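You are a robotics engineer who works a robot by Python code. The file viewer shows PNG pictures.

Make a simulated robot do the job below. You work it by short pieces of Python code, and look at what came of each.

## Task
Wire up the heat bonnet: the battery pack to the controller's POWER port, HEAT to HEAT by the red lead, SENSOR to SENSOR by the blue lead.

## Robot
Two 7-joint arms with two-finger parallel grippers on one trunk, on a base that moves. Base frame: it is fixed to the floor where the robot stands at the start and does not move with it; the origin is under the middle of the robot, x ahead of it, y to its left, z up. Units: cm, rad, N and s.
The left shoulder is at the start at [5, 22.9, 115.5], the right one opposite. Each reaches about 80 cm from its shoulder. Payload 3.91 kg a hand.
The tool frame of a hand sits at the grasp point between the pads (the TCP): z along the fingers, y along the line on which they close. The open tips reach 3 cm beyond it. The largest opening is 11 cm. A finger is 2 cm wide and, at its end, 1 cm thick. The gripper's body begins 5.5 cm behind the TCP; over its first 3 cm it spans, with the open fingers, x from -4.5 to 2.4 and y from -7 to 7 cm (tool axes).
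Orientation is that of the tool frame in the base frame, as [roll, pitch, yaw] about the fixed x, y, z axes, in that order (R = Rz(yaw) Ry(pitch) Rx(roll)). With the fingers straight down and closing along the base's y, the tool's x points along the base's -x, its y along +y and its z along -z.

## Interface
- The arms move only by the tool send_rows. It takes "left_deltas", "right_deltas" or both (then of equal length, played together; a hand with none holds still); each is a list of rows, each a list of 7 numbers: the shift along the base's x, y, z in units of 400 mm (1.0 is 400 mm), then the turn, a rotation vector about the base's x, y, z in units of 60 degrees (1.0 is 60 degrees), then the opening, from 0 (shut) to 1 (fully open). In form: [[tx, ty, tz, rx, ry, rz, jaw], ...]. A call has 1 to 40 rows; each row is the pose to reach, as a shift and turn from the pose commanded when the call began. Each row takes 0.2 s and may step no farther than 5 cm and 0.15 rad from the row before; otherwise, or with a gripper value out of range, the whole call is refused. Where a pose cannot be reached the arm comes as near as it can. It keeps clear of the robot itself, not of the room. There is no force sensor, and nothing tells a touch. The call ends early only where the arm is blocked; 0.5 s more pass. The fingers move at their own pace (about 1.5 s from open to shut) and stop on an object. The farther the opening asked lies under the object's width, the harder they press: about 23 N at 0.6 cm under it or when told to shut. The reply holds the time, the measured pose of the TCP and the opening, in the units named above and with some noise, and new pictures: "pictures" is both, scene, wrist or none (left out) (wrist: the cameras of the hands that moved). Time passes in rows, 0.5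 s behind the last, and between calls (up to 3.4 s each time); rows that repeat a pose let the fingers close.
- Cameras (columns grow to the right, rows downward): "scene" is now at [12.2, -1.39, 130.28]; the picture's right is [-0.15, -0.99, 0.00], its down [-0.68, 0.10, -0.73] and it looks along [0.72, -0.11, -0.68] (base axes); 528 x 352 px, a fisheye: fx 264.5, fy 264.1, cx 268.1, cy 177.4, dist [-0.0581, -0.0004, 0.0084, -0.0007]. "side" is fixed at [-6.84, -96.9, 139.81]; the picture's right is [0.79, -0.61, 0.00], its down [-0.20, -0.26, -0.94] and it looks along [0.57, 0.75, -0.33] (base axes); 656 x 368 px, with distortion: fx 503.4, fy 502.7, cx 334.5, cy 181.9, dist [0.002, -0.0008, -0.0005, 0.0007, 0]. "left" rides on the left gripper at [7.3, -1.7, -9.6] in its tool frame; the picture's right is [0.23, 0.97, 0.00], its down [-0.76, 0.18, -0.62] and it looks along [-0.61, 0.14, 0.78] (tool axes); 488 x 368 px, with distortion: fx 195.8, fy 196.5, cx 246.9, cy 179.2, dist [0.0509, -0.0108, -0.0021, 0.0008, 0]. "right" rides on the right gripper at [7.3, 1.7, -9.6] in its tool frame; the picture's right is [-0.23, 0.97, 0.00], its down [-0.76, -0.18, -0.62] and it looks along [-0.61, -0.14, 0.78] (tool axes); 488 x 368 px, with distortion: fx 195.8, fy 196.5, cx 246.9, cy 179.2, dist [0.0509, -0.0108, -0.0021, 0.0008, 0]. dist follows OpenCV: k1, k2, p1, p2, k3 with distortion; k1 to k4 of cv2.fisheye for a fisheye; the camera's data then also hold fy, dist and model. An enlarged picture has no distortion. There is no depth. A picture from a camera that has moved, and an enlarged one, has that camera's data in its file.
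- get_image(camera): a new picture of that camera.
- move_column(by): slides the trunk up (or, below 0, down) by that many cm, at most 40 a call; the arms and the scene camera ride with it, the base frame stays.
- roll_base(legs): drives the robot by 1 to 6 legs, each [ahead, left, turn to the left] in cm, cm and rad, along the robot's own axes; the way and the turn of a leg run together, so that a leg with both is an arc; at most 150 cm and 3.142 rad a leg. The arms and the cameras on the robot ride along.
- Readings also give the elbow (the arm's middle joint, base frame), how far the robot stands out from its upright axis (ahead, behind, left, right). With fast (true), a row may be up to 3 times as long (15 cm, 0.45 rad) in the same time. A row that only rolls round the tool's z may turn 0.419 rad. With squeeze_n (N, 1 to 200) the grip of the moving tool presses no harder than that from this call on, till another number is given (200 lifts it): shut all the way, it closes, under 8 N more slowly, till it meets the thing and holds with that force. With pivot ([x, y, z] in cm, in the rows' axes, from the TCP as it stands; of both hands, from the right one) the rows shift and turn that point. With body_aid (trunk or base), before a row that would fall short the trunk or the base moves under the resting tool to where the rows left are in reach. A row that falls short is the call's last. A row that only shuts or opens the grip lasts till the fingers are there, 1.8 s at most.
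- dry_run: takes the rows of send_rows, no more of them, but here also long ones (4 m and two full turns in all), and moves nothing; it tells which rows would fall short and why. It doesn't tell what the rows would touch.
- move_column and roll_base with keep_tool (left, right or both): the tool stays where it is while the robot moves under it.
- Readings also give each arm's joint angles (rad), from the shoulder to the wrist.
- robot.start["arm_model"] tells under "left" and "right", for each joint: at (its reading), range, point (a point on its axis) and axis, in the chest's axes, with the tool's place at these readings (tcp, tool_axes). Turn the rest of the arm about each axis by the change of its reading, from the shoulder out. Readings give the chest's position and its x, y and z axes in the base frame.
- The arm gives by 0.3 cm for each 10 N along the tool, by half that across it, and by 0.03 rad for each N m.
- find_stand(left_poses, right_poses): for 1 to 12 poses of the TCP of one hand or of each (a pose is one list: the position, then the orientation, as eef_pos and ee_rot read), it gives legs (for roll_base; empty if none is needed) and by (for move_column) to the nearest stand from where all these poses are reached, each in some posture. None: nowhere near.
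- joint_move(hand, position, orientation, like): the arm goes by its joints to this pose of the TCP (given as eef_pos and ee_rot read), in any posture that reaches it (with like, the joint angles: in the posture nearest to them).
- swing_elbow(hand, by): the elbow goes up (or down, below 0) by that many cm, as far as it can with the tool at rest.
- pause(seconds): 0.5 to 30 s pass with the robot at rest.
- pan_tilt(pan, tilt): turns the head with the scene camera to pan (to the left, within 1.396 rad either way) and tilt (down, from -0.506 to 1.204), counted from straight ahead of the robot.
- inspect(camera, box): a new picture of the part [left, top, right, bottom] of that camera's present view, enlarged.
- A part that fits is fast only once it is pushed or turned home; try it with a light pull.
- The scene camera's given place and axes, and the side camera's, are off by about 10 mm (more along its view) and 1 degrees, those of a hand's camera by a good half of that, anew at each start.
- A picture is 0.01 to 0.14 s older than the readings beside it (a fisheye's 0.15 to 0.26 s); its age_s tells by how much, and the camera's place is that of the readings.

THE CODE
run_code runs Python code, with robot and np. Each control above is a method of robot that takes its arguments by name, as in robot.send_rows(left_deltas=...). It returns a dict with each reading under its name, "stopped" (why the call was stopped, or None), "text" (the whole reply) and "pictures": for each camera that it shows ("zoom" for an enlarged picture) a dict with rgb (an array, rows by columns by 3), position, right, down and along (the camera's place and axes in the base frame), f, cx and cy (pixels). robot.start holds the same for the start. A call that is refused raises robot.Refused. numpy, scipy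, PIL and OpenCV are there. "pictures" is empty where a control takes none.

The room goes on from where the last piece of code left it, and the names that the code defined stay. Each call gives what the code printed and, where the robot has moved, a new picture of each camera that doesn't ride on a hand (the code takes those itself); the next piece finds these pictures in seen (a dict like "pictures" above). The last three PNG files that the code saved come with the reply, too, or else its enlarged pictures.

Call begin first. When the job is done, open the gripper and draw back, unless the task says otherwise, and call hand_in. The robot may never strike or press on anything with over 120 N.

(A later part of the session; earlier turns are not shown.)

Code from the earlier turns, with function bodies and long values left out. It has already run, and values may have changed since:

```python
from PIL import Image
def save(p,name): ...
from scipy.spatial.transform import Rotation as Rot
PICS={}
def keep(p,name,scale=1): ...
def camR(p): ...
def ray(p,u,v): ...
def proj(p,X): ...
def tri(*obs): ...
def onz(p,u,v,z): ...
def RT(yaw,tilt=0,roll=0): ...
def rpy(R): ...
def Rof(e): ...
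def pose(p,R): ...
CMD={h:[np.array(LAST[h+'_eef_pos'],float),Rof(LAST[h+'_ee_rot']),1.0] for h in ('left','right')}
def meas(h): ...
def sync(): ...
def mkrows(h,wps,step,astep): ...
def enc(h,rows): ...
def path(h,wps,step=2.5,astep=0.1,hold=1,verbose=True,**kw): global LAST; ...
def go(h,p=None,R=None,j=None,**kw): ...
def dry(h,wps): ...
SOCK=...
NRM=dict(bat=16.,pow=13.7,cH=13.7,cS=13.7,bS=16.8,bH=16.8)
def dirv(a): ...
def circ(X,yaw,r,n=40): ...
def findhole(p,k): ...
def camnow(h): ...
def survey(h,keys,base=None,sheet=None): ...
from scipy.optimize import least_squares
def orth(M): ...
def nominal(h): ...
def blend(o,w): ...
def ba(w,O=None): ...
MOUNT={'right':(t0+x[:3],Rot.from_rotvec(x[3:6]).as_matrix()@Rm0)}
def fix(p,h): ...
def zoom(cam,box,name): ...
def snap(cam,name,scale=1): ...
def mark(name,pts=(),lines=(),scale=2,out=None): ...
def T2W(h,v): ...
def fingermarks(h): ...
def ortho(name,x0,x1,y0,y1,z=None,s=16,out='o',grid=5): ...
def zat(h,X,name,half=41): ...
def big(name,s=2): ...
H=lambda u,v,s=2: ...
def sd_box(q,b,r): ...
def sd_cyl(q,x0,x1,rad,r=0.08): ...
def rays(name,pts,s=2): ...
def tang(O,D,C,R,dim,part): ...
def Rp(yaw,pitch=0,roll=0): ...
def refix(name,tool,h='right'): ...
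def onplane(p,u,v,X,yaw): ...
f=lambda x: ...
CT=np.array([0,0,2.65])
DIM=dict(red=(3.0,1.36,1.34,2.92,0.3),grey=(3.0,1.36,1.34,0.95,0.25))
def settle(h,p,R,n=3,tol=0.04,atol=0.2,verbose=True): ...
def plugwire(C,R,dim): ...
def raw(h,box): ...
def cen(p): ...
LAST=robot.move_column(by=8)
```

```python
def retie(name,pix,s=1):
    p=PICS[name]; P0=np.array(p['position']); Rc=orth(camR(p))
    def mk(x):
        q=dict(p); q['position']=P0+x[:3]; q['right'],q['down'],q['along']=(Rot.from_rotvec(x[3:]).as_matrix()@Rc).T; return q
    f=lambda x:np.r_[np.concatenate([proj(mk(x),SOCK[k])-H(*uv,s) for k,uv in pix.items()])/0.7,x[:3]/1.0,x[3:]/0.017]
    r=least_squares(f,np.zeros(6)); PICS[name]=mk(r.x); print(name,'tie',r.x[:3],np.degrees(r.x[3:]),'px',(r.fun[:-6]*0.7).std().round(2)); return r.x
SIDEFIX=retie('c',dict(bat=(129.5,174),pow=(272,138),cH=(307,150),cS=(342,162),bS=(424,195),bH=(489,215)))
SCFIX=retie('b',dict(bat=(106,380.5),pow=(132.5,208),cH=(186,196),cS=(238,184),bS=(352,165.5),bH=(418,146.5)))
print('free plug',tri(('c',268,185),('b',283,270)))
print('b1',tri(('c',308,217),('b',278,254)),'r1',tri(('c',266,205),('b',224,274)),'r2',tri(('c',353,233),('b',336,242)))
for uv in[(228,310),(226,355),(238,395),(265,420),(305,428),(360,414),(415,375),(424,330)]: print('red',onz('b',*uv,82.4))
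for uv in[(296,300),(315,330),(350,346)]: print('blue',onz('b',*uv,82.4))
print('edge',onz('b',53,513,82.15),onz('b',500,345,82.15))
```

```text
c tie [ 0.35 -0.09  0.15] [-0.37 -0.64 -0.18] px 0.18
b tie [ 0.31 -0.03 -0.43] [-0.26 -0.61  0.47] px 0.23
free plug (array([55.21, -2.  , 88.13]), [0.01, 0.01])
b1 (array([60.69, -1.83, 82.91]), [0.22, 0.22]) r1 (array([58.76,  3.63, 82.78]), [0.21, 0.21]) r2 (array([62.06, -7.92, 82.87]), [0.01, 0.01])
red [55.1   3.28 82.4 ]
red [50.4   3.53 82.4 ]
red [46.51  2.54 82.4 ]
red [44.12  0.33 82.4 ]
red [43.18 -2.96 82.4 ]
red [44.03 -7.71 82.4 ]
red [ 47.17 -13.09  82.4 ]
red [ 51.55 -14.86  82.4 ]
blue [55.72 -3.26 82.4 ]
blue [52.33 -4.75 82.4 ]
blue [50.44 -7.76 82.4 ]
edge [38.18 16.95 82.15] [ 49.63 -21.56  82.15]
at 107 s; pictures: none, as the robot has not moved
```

```python
path('right',[((61.8,3,120),RT(16,22),None)],step=0.7,hold=4)
path('right',[((61.8,3,117.8),RT(16,22),None),((58,2,115.5),RT(16,20),None),((54,1.5,110),RT(16,16),None),((52,2,105),RT(16,12),None)],step=0.8)
zoom('side',[210,130,410,310],'c'); zoom('scene',[170,150,350,310],'b');
```

```text
right at [ 61.69   2.86 120.25] err [-0.11 -0.14  0.25] rot err deg [-0.05  0.04  0.12] w 1.31 q [ 2.25  0.69 -2.03  1.77 -1.42  1.31 -2.02] elb [46.78, -27.99, 139.26]
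right at [ 52.1    1.97 105.18] err [ 0.1  -0.03  0.18] rot err deg [ 0.22 -0.03  0.01] w 1.31 q [ 2.05  0.7  -2.15  2.09 -1.6   1.15 -1.67] elb [49.03, -27.24, 134.61]
at 117 s; pictures: scene, side, c.png, b.png
```

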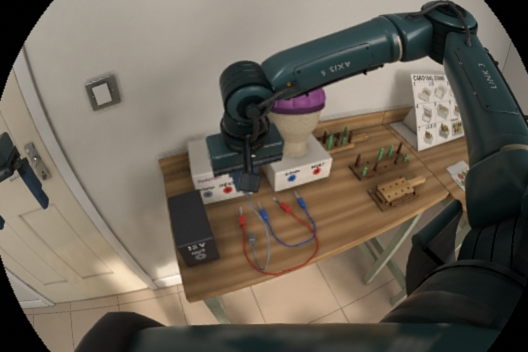

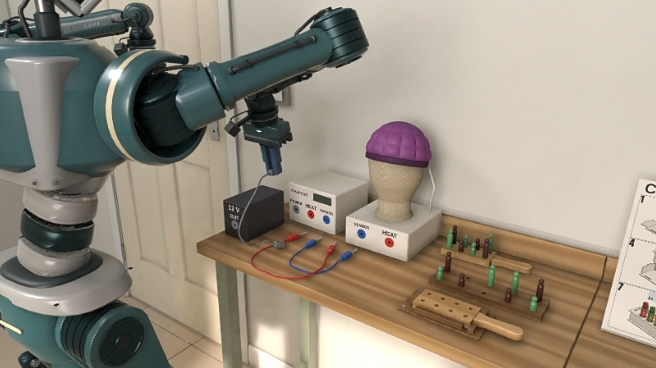

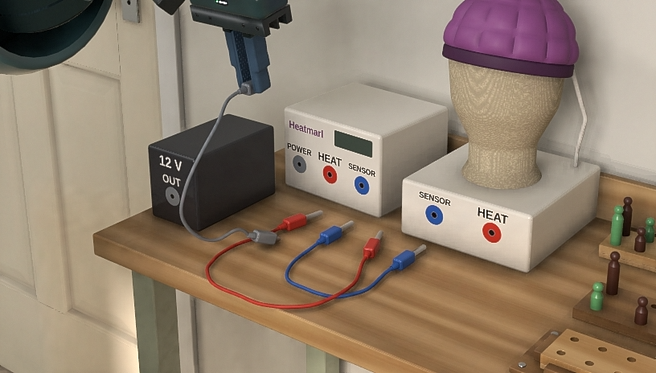

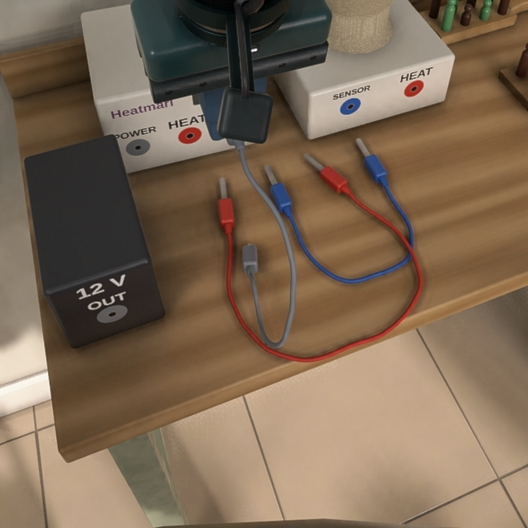

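```python
path('right',[((49,4,101.5),RT(16,12),None),((44,7,98),RT(16,12),None)],step=0.8)
zoom('side',[190,150,390,310],'c'); zoom('scene',[160,170,340,330],'b');
```

```text
right at [44.01  7.02 98.06] err [0.01 0.02 0.06] rot err deg [ 0.22 -0.03  0.01] w 1.31 q [ 1.87  0.41 -2.17  2.15 -1.82  1.09 -1.23] elb [50.74, -17.68, 132.13]
at 121 s; pictures: scene, side, c.png, b.png
```

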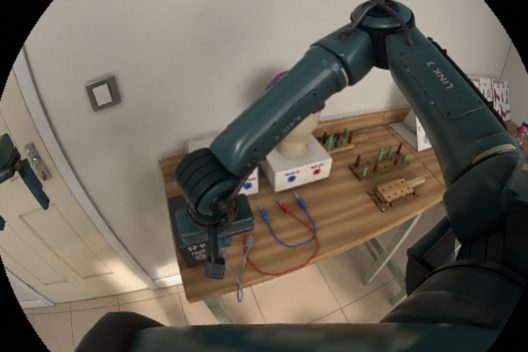

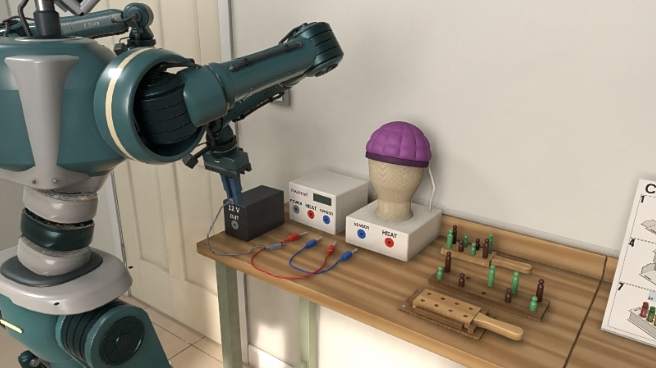

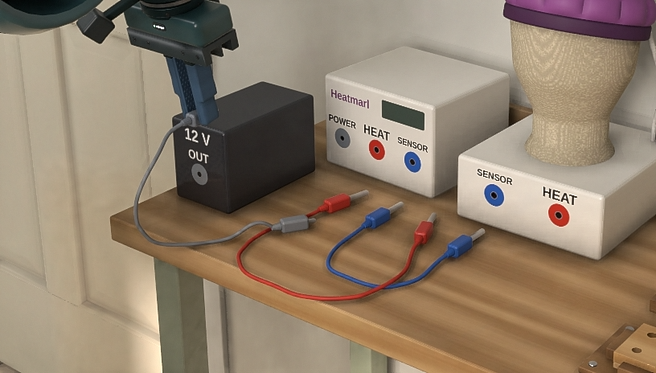

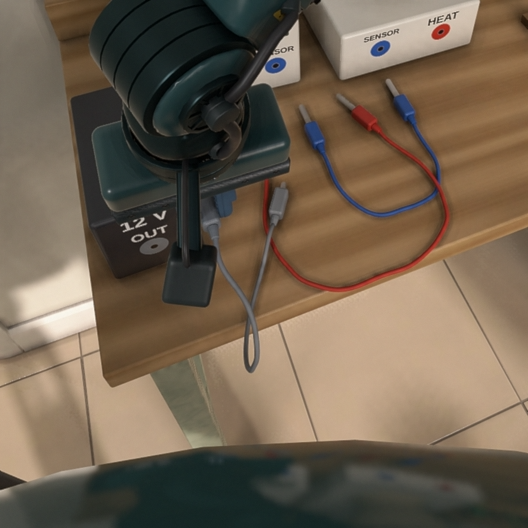

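```python
# in-hand plug pose (tool frame): centre and axes
def inhand_from_grasp(tilt): 
    Rt=RT(0,tilt); return dict(c=CT.copy(),R=Rt.T@np.eye(3))
IH=inhand_from_grasp(12); IH['dim']=DIM['grey']
def tipT(): return IH['c']+IH['R'][:,0]*(IH['dim'][0]/2+IH['dim'][3])
def toolfor(k,gap,roll=0,lat=0,up=0,dyaw=0,dpitch=0):
    Rw=Rp(NRM[k]+dyaw,dpitch,roll); Rt=Rw@IH['R'].T
    tip=SOCK[k]-dirv(NRM[k])*gap+dirv(NRM[k]+90)*lat+[0,0,up]
    return tip-Rt@tipT(),Rt
P,R=toolfor('bat',2.5); print(P)
path('right',[((40.5,9.5,94),R,None),(P,R,None)],step=0.8)
zat('right',T2W('right',tipT()),'a',55); mark('a',[SOCK['bat']],plugwire(T2W('right',IH['c']),meas('right')[1]@IH['R'],IH['dim']))
zoom('side',[190,170,350,290],'c')
print(CMD['left'][0])
dry('left',[((41,33,92),RT(-45,45),None)])
```

```text
[41.43 11.62 88.75]
right at [41.51 11.39 88.98] err [ 0.08 -0.23  0.23] rot err deg [ 0.22 -0.03  0.12] w 1.31 q [ 1.65  0.17 -2.22  1.95 -1.98  1.03 -1.08] elb [50.36, -10.23, 125.22]
[ 36.27  38.27 118.04]
left hand would fall short: row 8, 9, 10 (row 8: joint 7 at its end (1 is at the shoulder); short by 2.3 cm and 0.122 rad; another posture of the arm reaches the last pose; with body_aid the robot looks for a place from which the rows are in reach)
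at 125 s; pictures: scene, side, a.png, c.png
```

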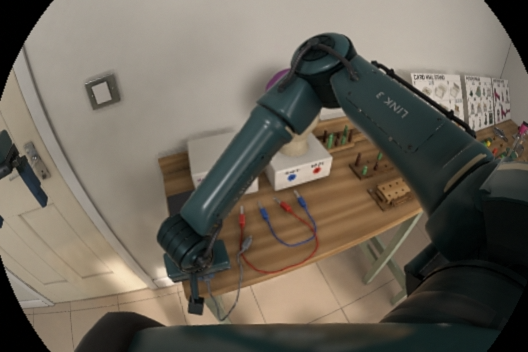

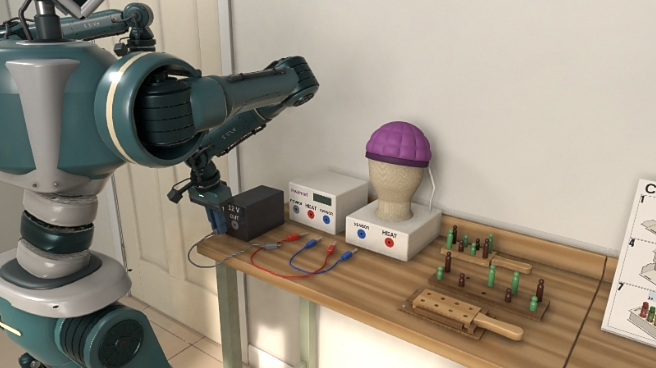

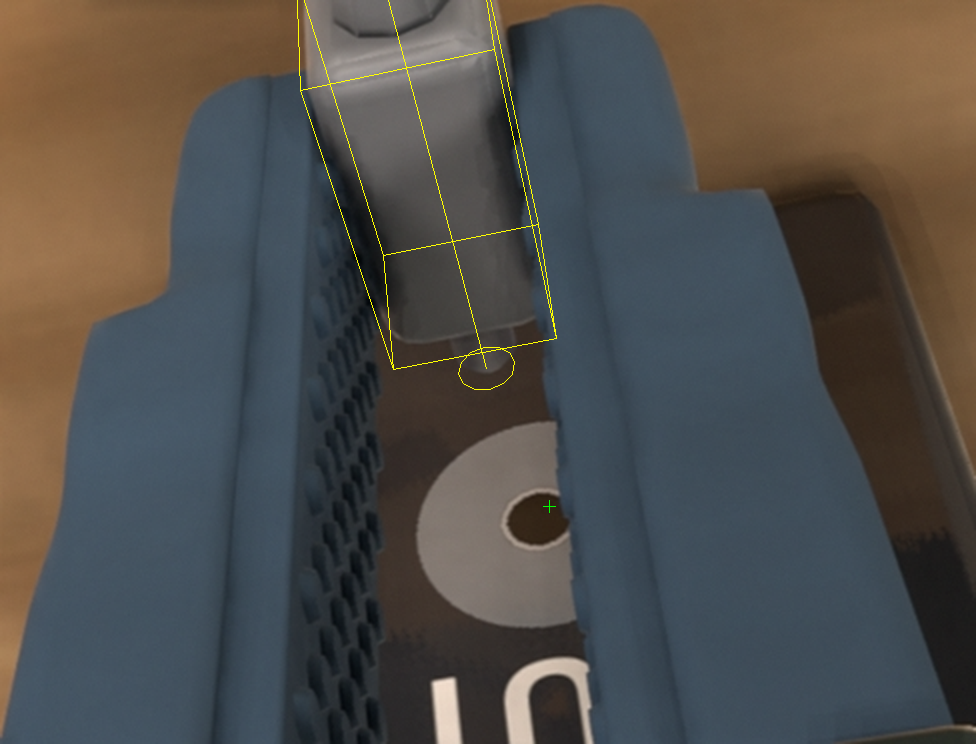

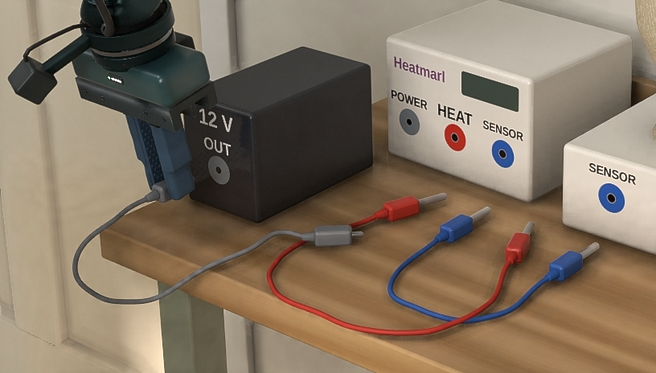

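```python
for p,Rr in [((41,33,95),RT(-30,40)),((41,33,95),RT(-40,25)),((38,31,95),RT(-40,25)),((38,31,95),RT(-50,20)),((38,31,95),RT(-35,50)),((36,29,95),RT(-45,30))]:
    dry('left',[(p,Rr,None)])
print(LAST['left_joint angles'],LAST['left_elbow'])
```

```text
every row is in reach
left hand would fall short: row 7, 8 (row 7: joint 7 at its end (1 is at the shoulder); short by 0.6 cm and 0.035 rad; another posture of the arm reaches the last pose; with body_aid the robot looks for a place from which the rows are in reach)
every row is in reach
left hand would fall short: row 7, 8, 9 (row 7: joint 7 at its end (1 is at the shoulder); short by 0.3 cm and 0.017 rad; another posture of the arm reaches the last pose; with body_aid the robot looks for a place from which the rows are in reach)
every row is in reach
every row is in reach
[1.902, 0.934, -1.562, 1.883, -1.295, 1.766, -2.171] [10.33, 52.37, 130.38]
at 125 s; pictures: scene, side
```

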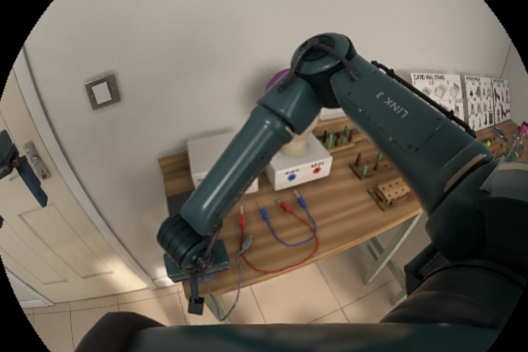

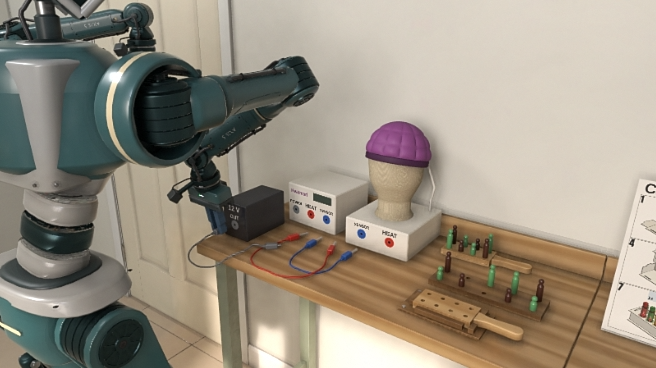

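```python
path('left',[((39,34,105),RT(-15,25),None),((39,31.5,93),RT(-36,38),None)])
pl=snap('left','l',2); uv=proj(pl,SOCK['bat']-dirv(16)*2); print(uv)
zoom('left',[uv[0]-41,uv[1]-31,uv[0]+41,uv[1]+31],'lz'); big('lz')
```

```text
left at [38.89 31.66 93.  ] err [-0.11  0.16  0.  ] rot err deg [-0.04 -0.17 -0.25] w 10.98 q [ 1.51  1.04 -2.09  2.05 -1.96  0.42 -3.03] elb [7.86, 53.72, 122.38]
[150.04 138.47]
at 128 s; pictures: scene, side, l.png, lz.png
```

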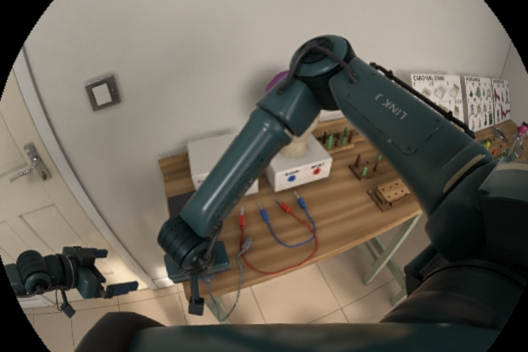

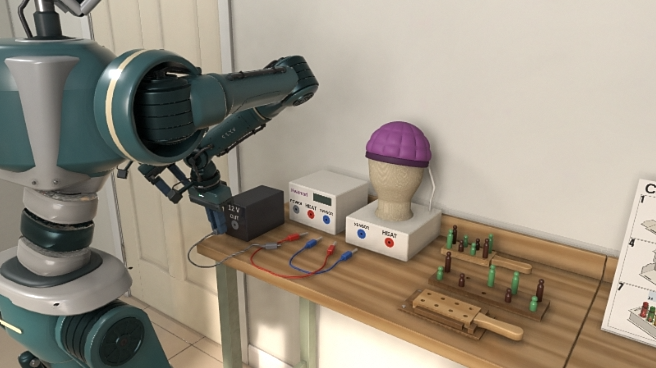

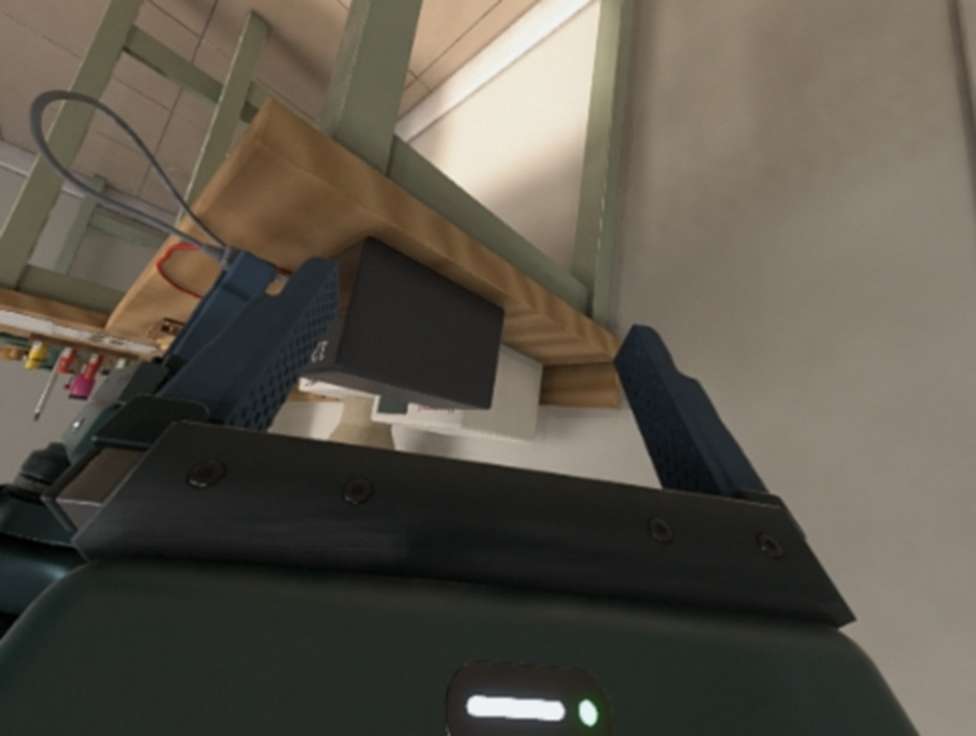

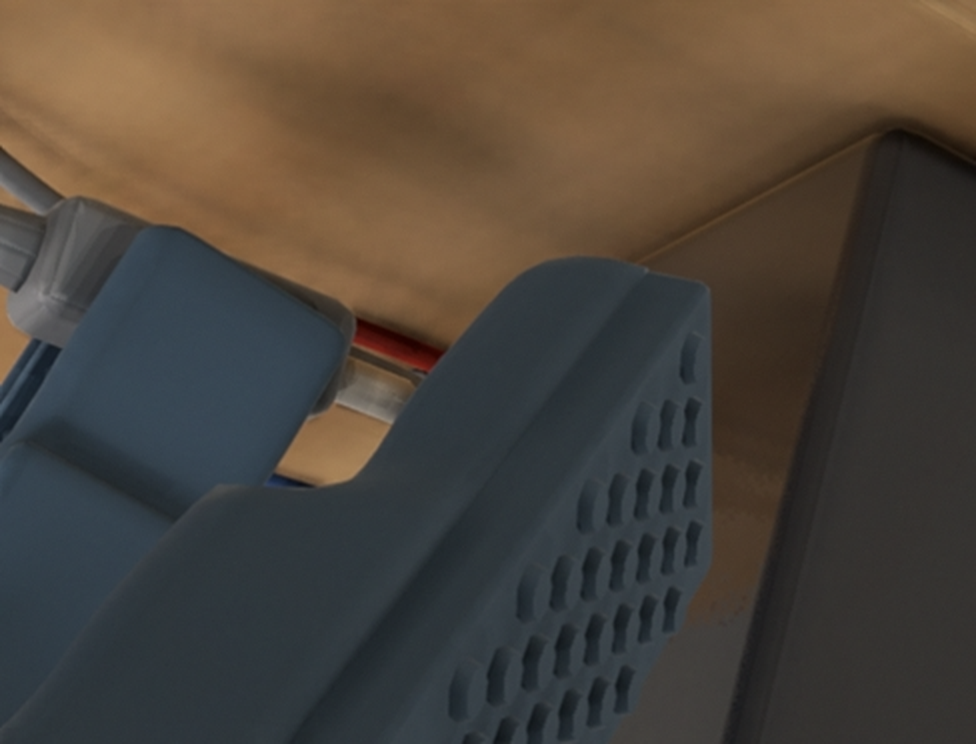

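```python
go('left',j=0.05,hold=8)
P,R=toolfor('bat',1.0); go('right',P,R,step=0.5)
def rot180(name,s=2):
    im=Image.open(name+'.png'); im.rotate(180).save(name+'.png')
LBOX=[120,115,202,177]
zoom('left',LBOX,'lz'); big('lz')
zat('right',T2W('right',IH['c']+[-1,0,0]),'a',41); mark('a',[SOCK['bat']],plugwire(T2W('right',IH['c']),meas('right')[1]@IH['R'],IH['dim']))
zoom('side',[200,200,270,240],'c');
```

```text
left at [39.09 31.46 93.09] err [ 0.09 -0.04  0.09] rot err deg [-0.04 -0.17 -0.25] w 0.53 q [ 1.51  1.04 -2.08  2.05 -1.97  0.43 -3.03] elb [7.86, 53.72, 122.38]
right at [42.92 11.84 88.92] err [ 0.04 -0.19  0.17] rot err deg [0.19 0.08 0.  ] w 1.31 q [ 1.64  0.18 -2.23  1.89 -1.96  1.01 -1.14] elb [50.5, -10.12, 125.63]
at 132 s; pictures: scene, side, lz.png, a.png, c.png
```

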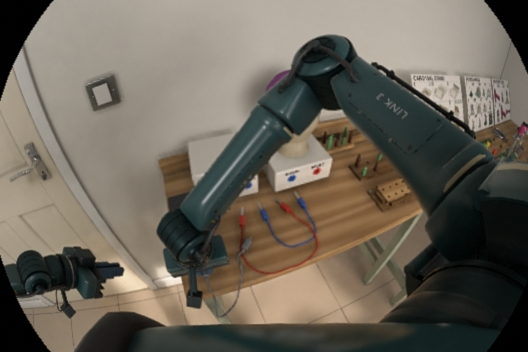

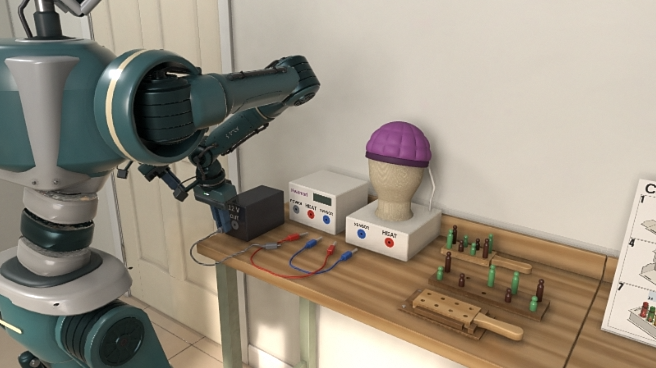

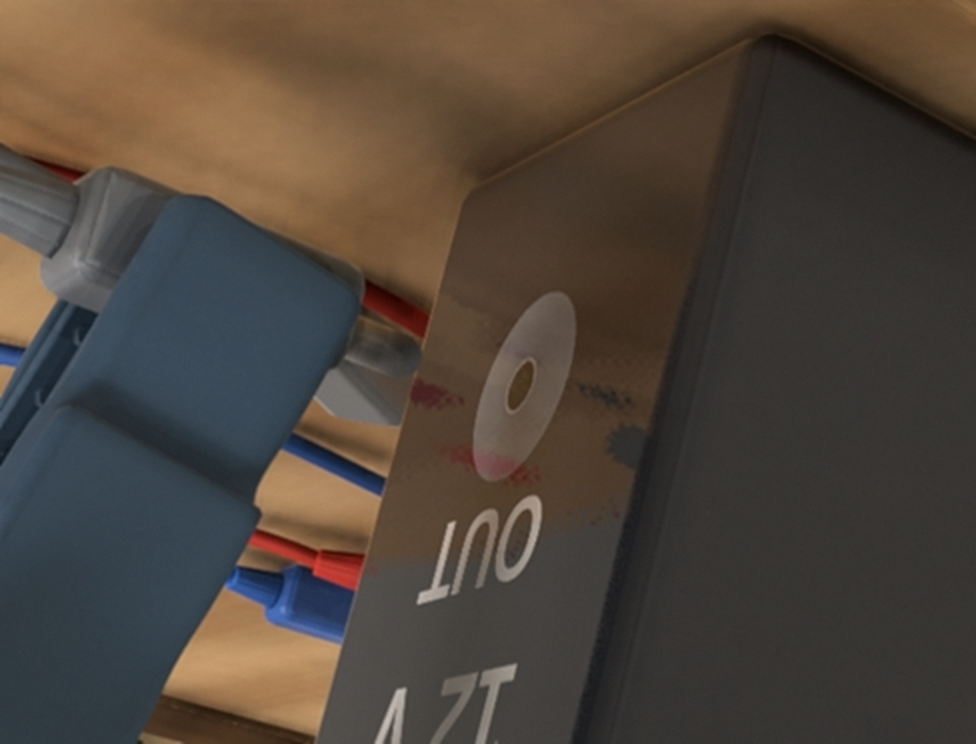

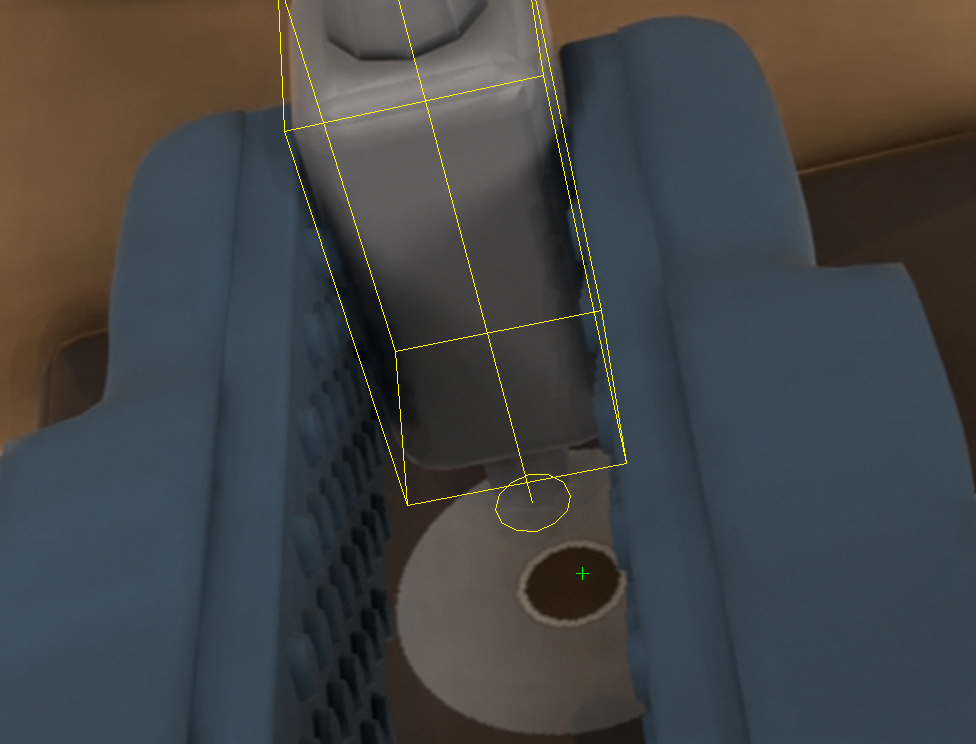

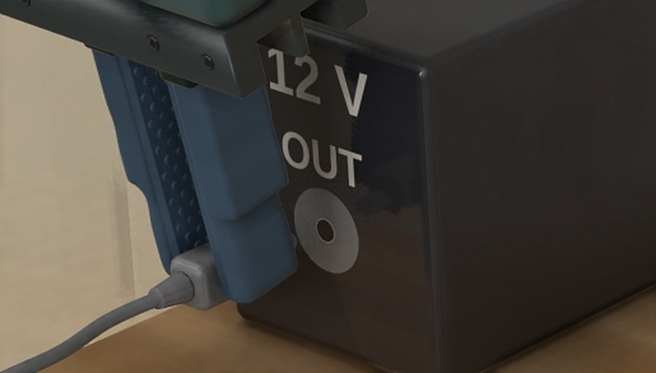

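```python
def tie(name,k,u,v,s=2):
    p=PICS[name]; o,d=ray(p,*H(u,v,s)); e=SOCK[k]-o; sh=e-d*(e@d); p['position']=np.array(p['position'])+sh; return sh
def rel(k,X):
    e=np.array(X)-SOCK[k]; return np.array([e@dirv(NRM[k]),e@dirv(NRM[k]+90),e[2]])
def fitplug(data,C0,ypr0,dim,sig=(0.5,0.5,0.5,3,5,5)):
    RS=[(rays(n,p),part) for n,part,p in data]; x0=np.r_[C0,ypr0]; sig=np.array(sig)
    f=lambda d:np.r_[np.concatenate([tang(*r,(x0+(d-1)*sig)[:3],Rp(*(x0+(d-1)*sig)[3:]),dim,part) for r,part in RS])/0.025,d-1]
    s=least_squares(f,np.ones(6),diff_step=1e-3,loss='soft_l1'); x=x0+(s.x-1)*sig
    print('res',s.fun[:-6]*0.025); return x[:3],Rp(*x[3:]),x[3:]
print(tie('lz','bat',521,385),tie('a','bat',573,583))
data=[('lz','body',[(105,167),(150,181),(330,255),(358,268),(364,290),(42,270),(50,292),(95,308)]),('lz','pin',[(385,325),(415,342),(421,358),(410,376),(380,371),(345,358)]),
('a','body',[(289,60),(425,466),(450,469),(520,457),(590,441),(548,0),(560,50)]),('a','pin',[(487,470),(497,497),(530,508),(560,490),(566,455)])]
Cf,Rf,ypr=fitplug(data,T2W('right',IH['c']),(16,0,0),IH['dim'])
print('ypr',ypr,'tip rel',rel('bat',Cf+Rf[:,0]*2.45))
Pm,Rm_=meas('right'); Pm=PICS['a']['position']-Rm_@MOUNT['right'][0]; print('in tool',Rm_.T@(Cf-Pm))
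mark('a',[SOCK['bat']],plugwire(Cf,Rf,IH['dim'])); mark('lz',[SOCK['bat']],plugwire(Cf,Rf,IH['dim'])+[(Cf,Cf+Rf[:,0]*3.5)])
```

```text
[-0.04  0.05 -0.2 ] [-0.05  0.06 -0.04]
res [-0.05 -0.01  0.    0.01  0.03 -0.19  0.   -0.01  0.01 -0.04  0.   -0.    0.01  0.02 -0.03  0.    0.03  0.   -0.04 -0.01 -0.   -0.   -0.01 -0.04
 -0.04  0.02]
ypr [15.9  -0.03  7.54] tip rel [-1.23 -0.09  0.18]
in tool [0.17 0.03 2.56]
at 132 s; pictures: a.png, lz.png
```

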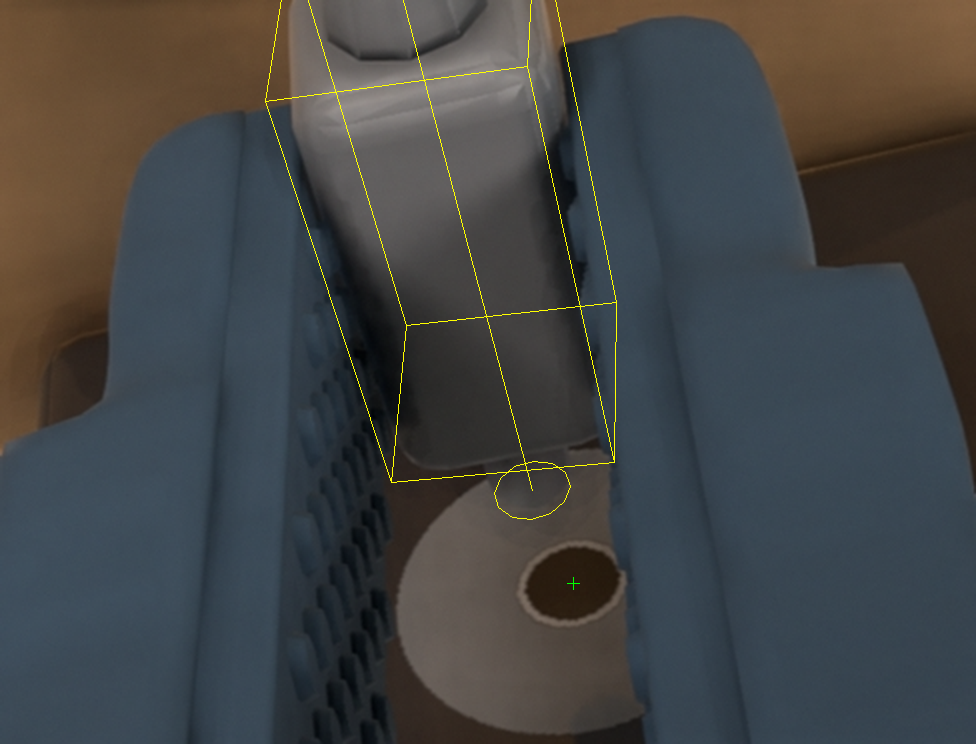

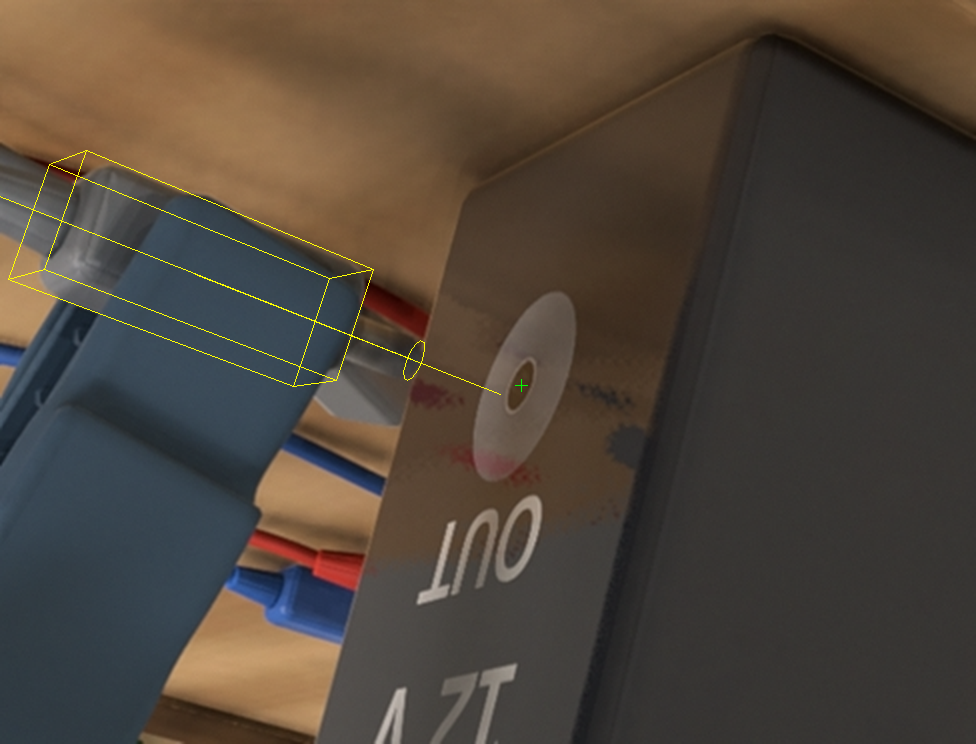

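```python
def nudge(k,fw=0,lat=0,up=0,dyaw=0,step=0.3,**kw):
    P,R,_=CMD['right']; d=dirv(NRM[k])*fw+dirv(NRM[k]+90)*lat+np.array([0,0,up])
    R2=Rot.from_euler('z',dyaw,degrees=True).as_matrix()@R
    return go('right',P+d+R@tipT()-R2@tipT(),R2,step=step,**kw)
NRM['bat']=16.4
IH['c']=np.array([0.17,0.02,2.58])
nudge('bat',0.9,0.09,-0.18,dyaw=0.4)
zoom('left',LBOX,'lz'); big('lz')
RBOX=[219,127,301,189]
zoom('right',RBOX,'a'); mark('a',[T2W('right',tipT()),T2W('right',tipT())+dirv(16.4)*0.33])
```

```text
right at [43.86 12.4  88.76] err [0.14 0.04 0.19] rot err deg [0.14 0.25 0.12] w 1.31 q [ 1.64  0.18 -2.23  1.86 -1.95  1.   -1.18] elb [50.63, -10.4, 125.26]
at 133 s; pictures: scene, side, lz.png, a.png
```

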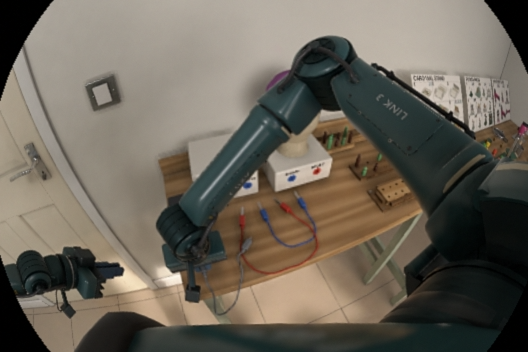

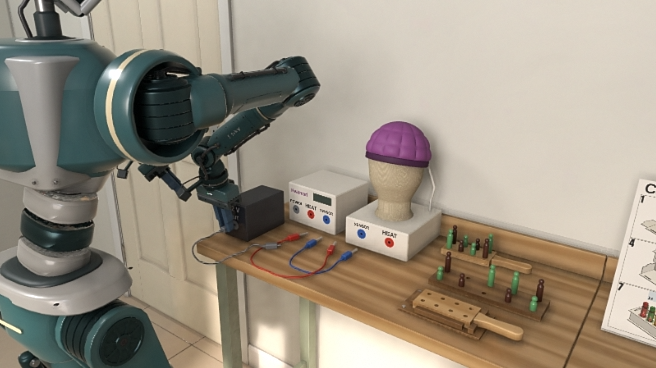

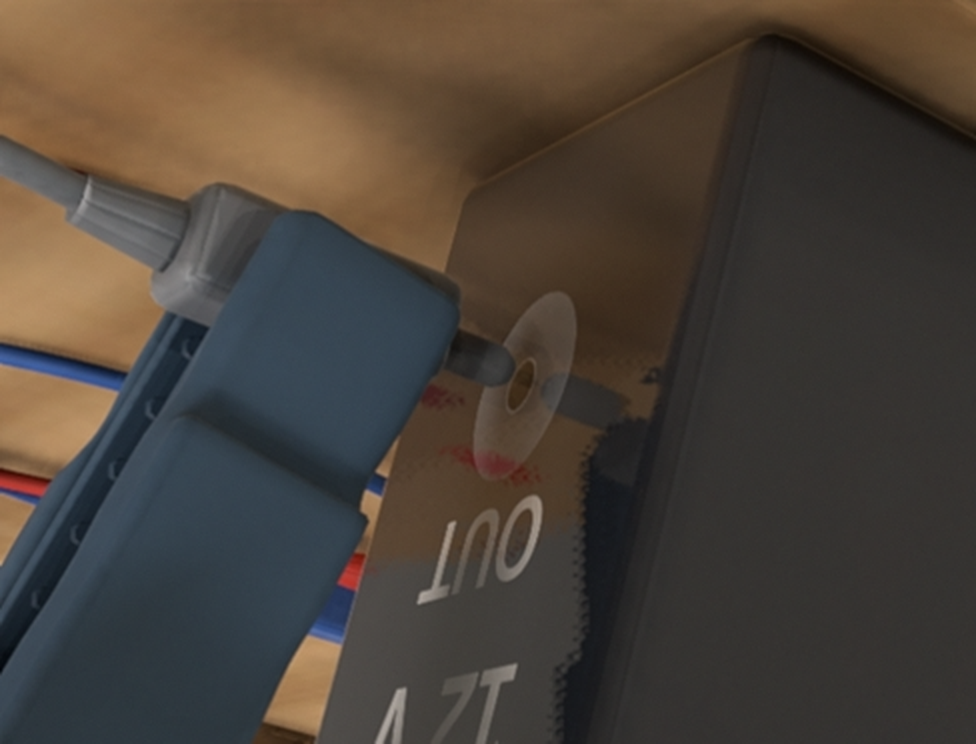

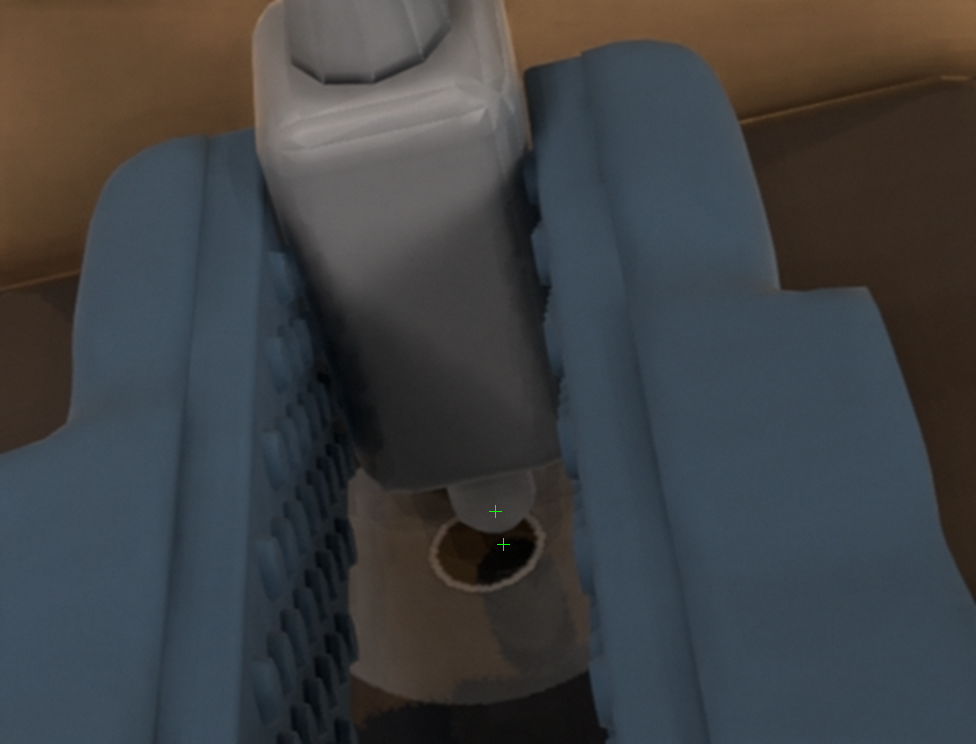

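```python
def offs(k,*views):
    obs=[]
    for n,hole,tip in views:
        tie(n,k,*hole); obs.append((n,*H(*tip)))
    X,e=tri(*obs); r=rel(k,X); print('tip rel (fw,left,up)',r,e); return r
r=offs('bat',('lz',(521,385),(509,370)),('a',(487,549),(495,511)))
```

```text
tip rel (fw,left,up) [-0.23  0.1  -0.09] [0.01, 0.01]
at 133 s; pictures: none, as the robot has not moved
```

```python
nudge('bat',0.08,-0.06,0.07)
zoom('left',LBOX,'lz'); big('lz')
zoom('right',RBOX,'a'); mark('a',[T2W('right',tipT())])
```

```text
right at [43.89 12.43 88.86] err [0.08 0.11 0.22] rot err deg [0.14 0.25 0.12] w 1.31 q [ 1.64  0.18 -2.23  1.86 -1.94  1.   -1.18] elb [50.62, -10.57, 125.46]
at 134 s; pictures: scene, side, lz.png, a.png
```

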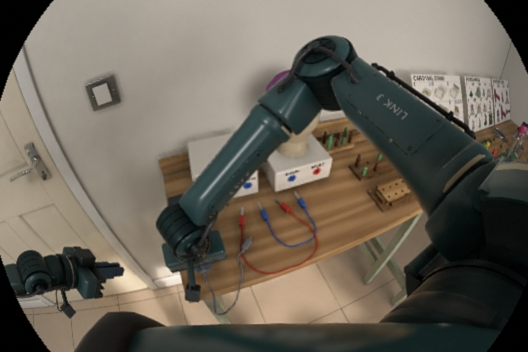

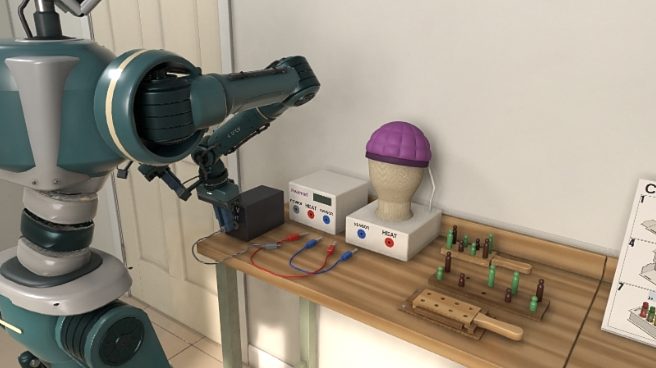

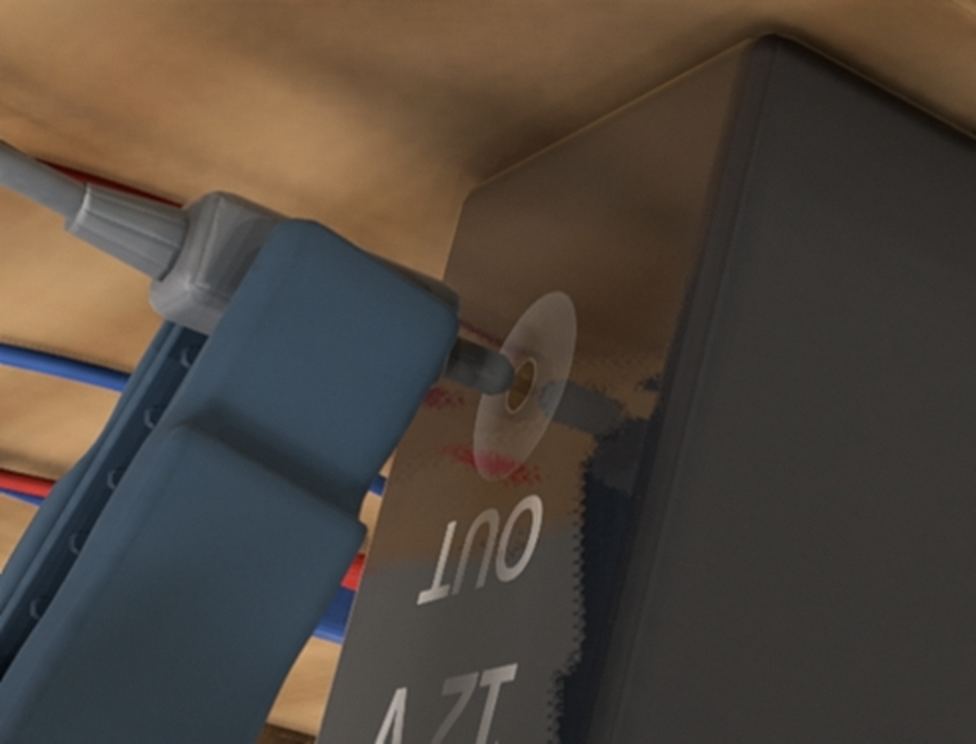

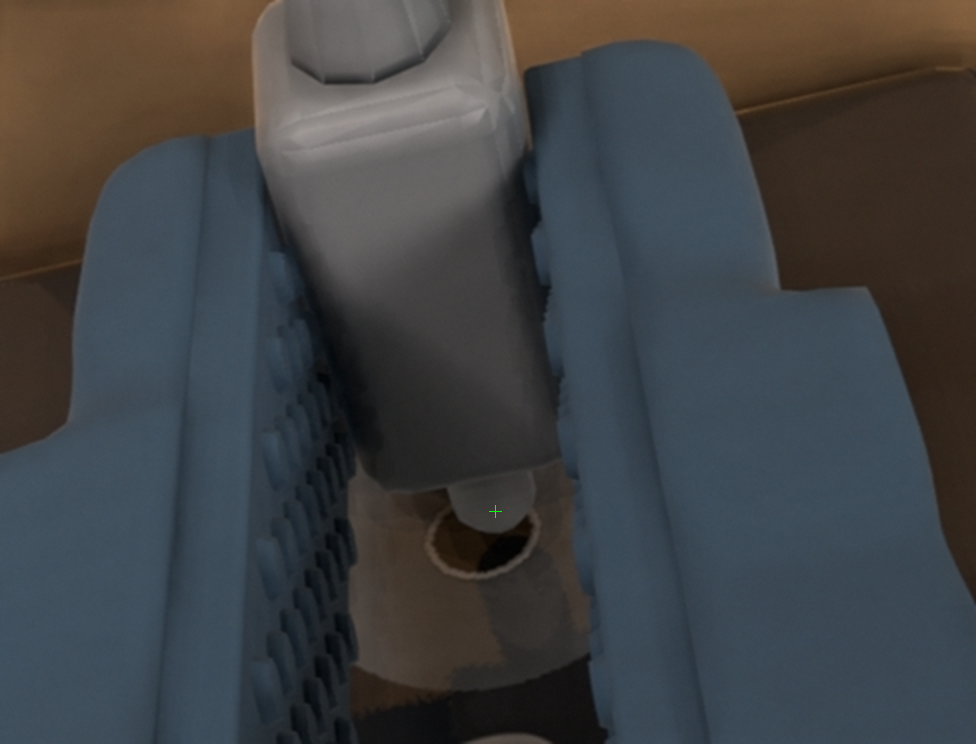

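```python
r=offs('bat',('lz',(521,385),(508,378)),('a',(483,538),(495,511)))
nudge('bat',0.05,-0.08,0.0)
zoom('left',LBOX,'lz'); big('lz')
zoom('right',RBOX,'a'); mark('a',[T2W('right',tipT())])
```

```text
tip rel (fw,left,up) [-0.23  0.12  0.01] [0.02, 0.02]
right at [44.04 12.2  88.7 ] err [ 0.16 -0.06  0.06] rot err deg [0.14 0.25 0.12] w 1.31 q [ 1.64  0.19 -2.23  1.86 -1.95  1.   -1.19] elb [50.69, -10.62, 125.32]
at 134 s; pictures: scene, side, lz.png, a.png
```

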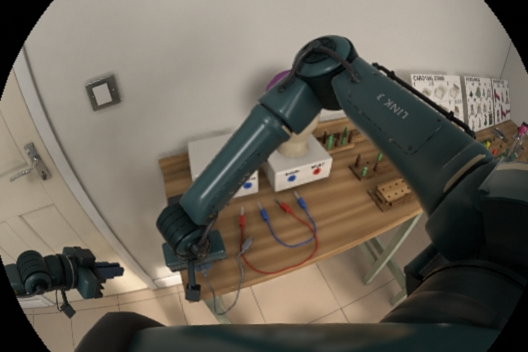

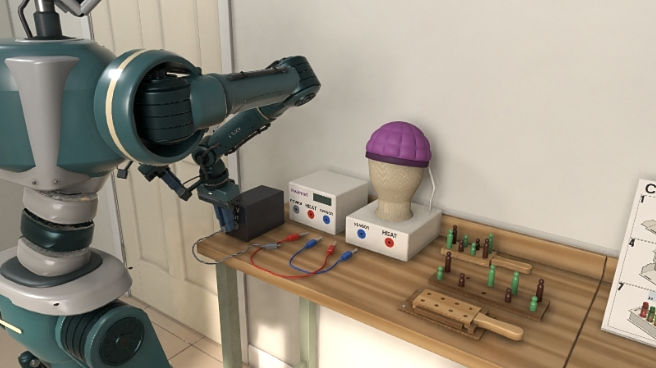

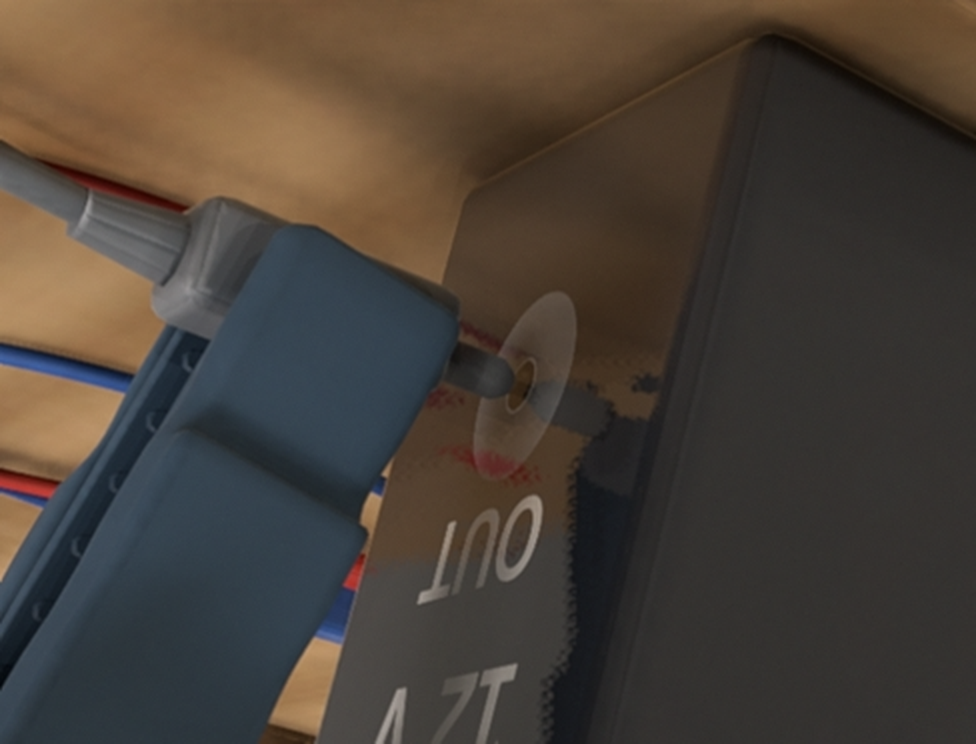

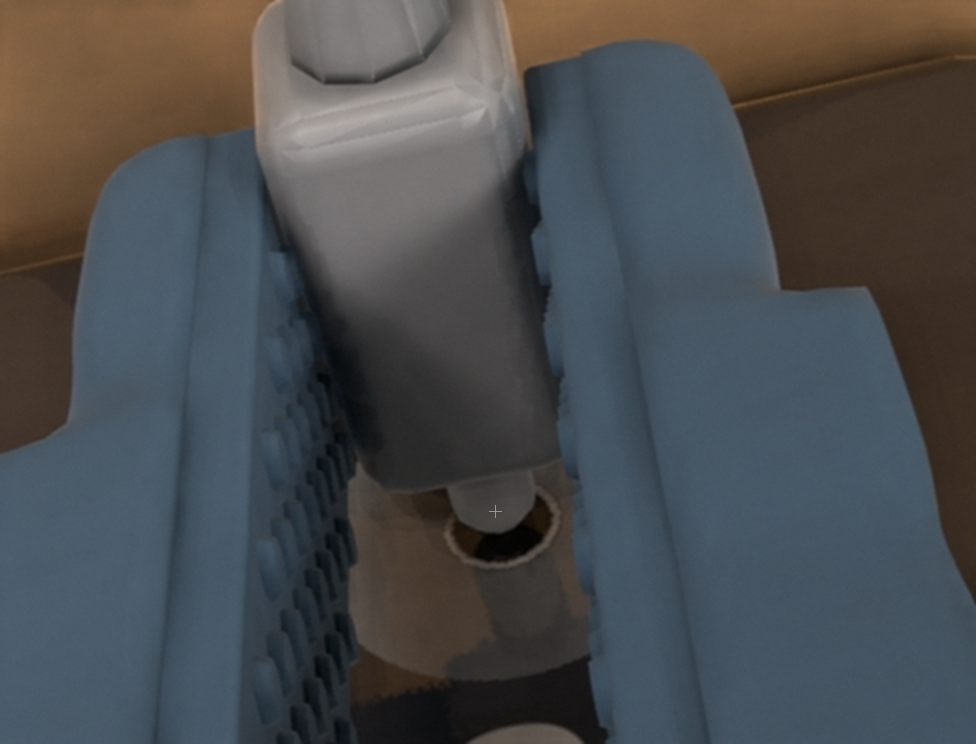

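```python
r=offs('bat',('lz',(521,385),(509,381)),('a',(502,527),(495,511)))
nudge('bat',0.6,0,0.0,step=0.15)
zoom('left',LBOX,'lz'); big('lz')
zoom('right',RBOX,'a'); mark('a',[T2W('right',tipT())])
```

```text
tip rel (fw,left,up) [-0.15 -0.02 -0.  ] [0.01, 0.01]
right at [44.28 12.25 88.83] err [-0.18 -0.18  0.19] rot err deg [0.06 0.52 0.23] w 1.31 q [ 1.64  0.19 -2.23  1.84 -1.93  0.99 -1.21] elb [50.81, -10.62, 125.22]
at 136 s; pictures: scene, side, lz.png, a.png
```

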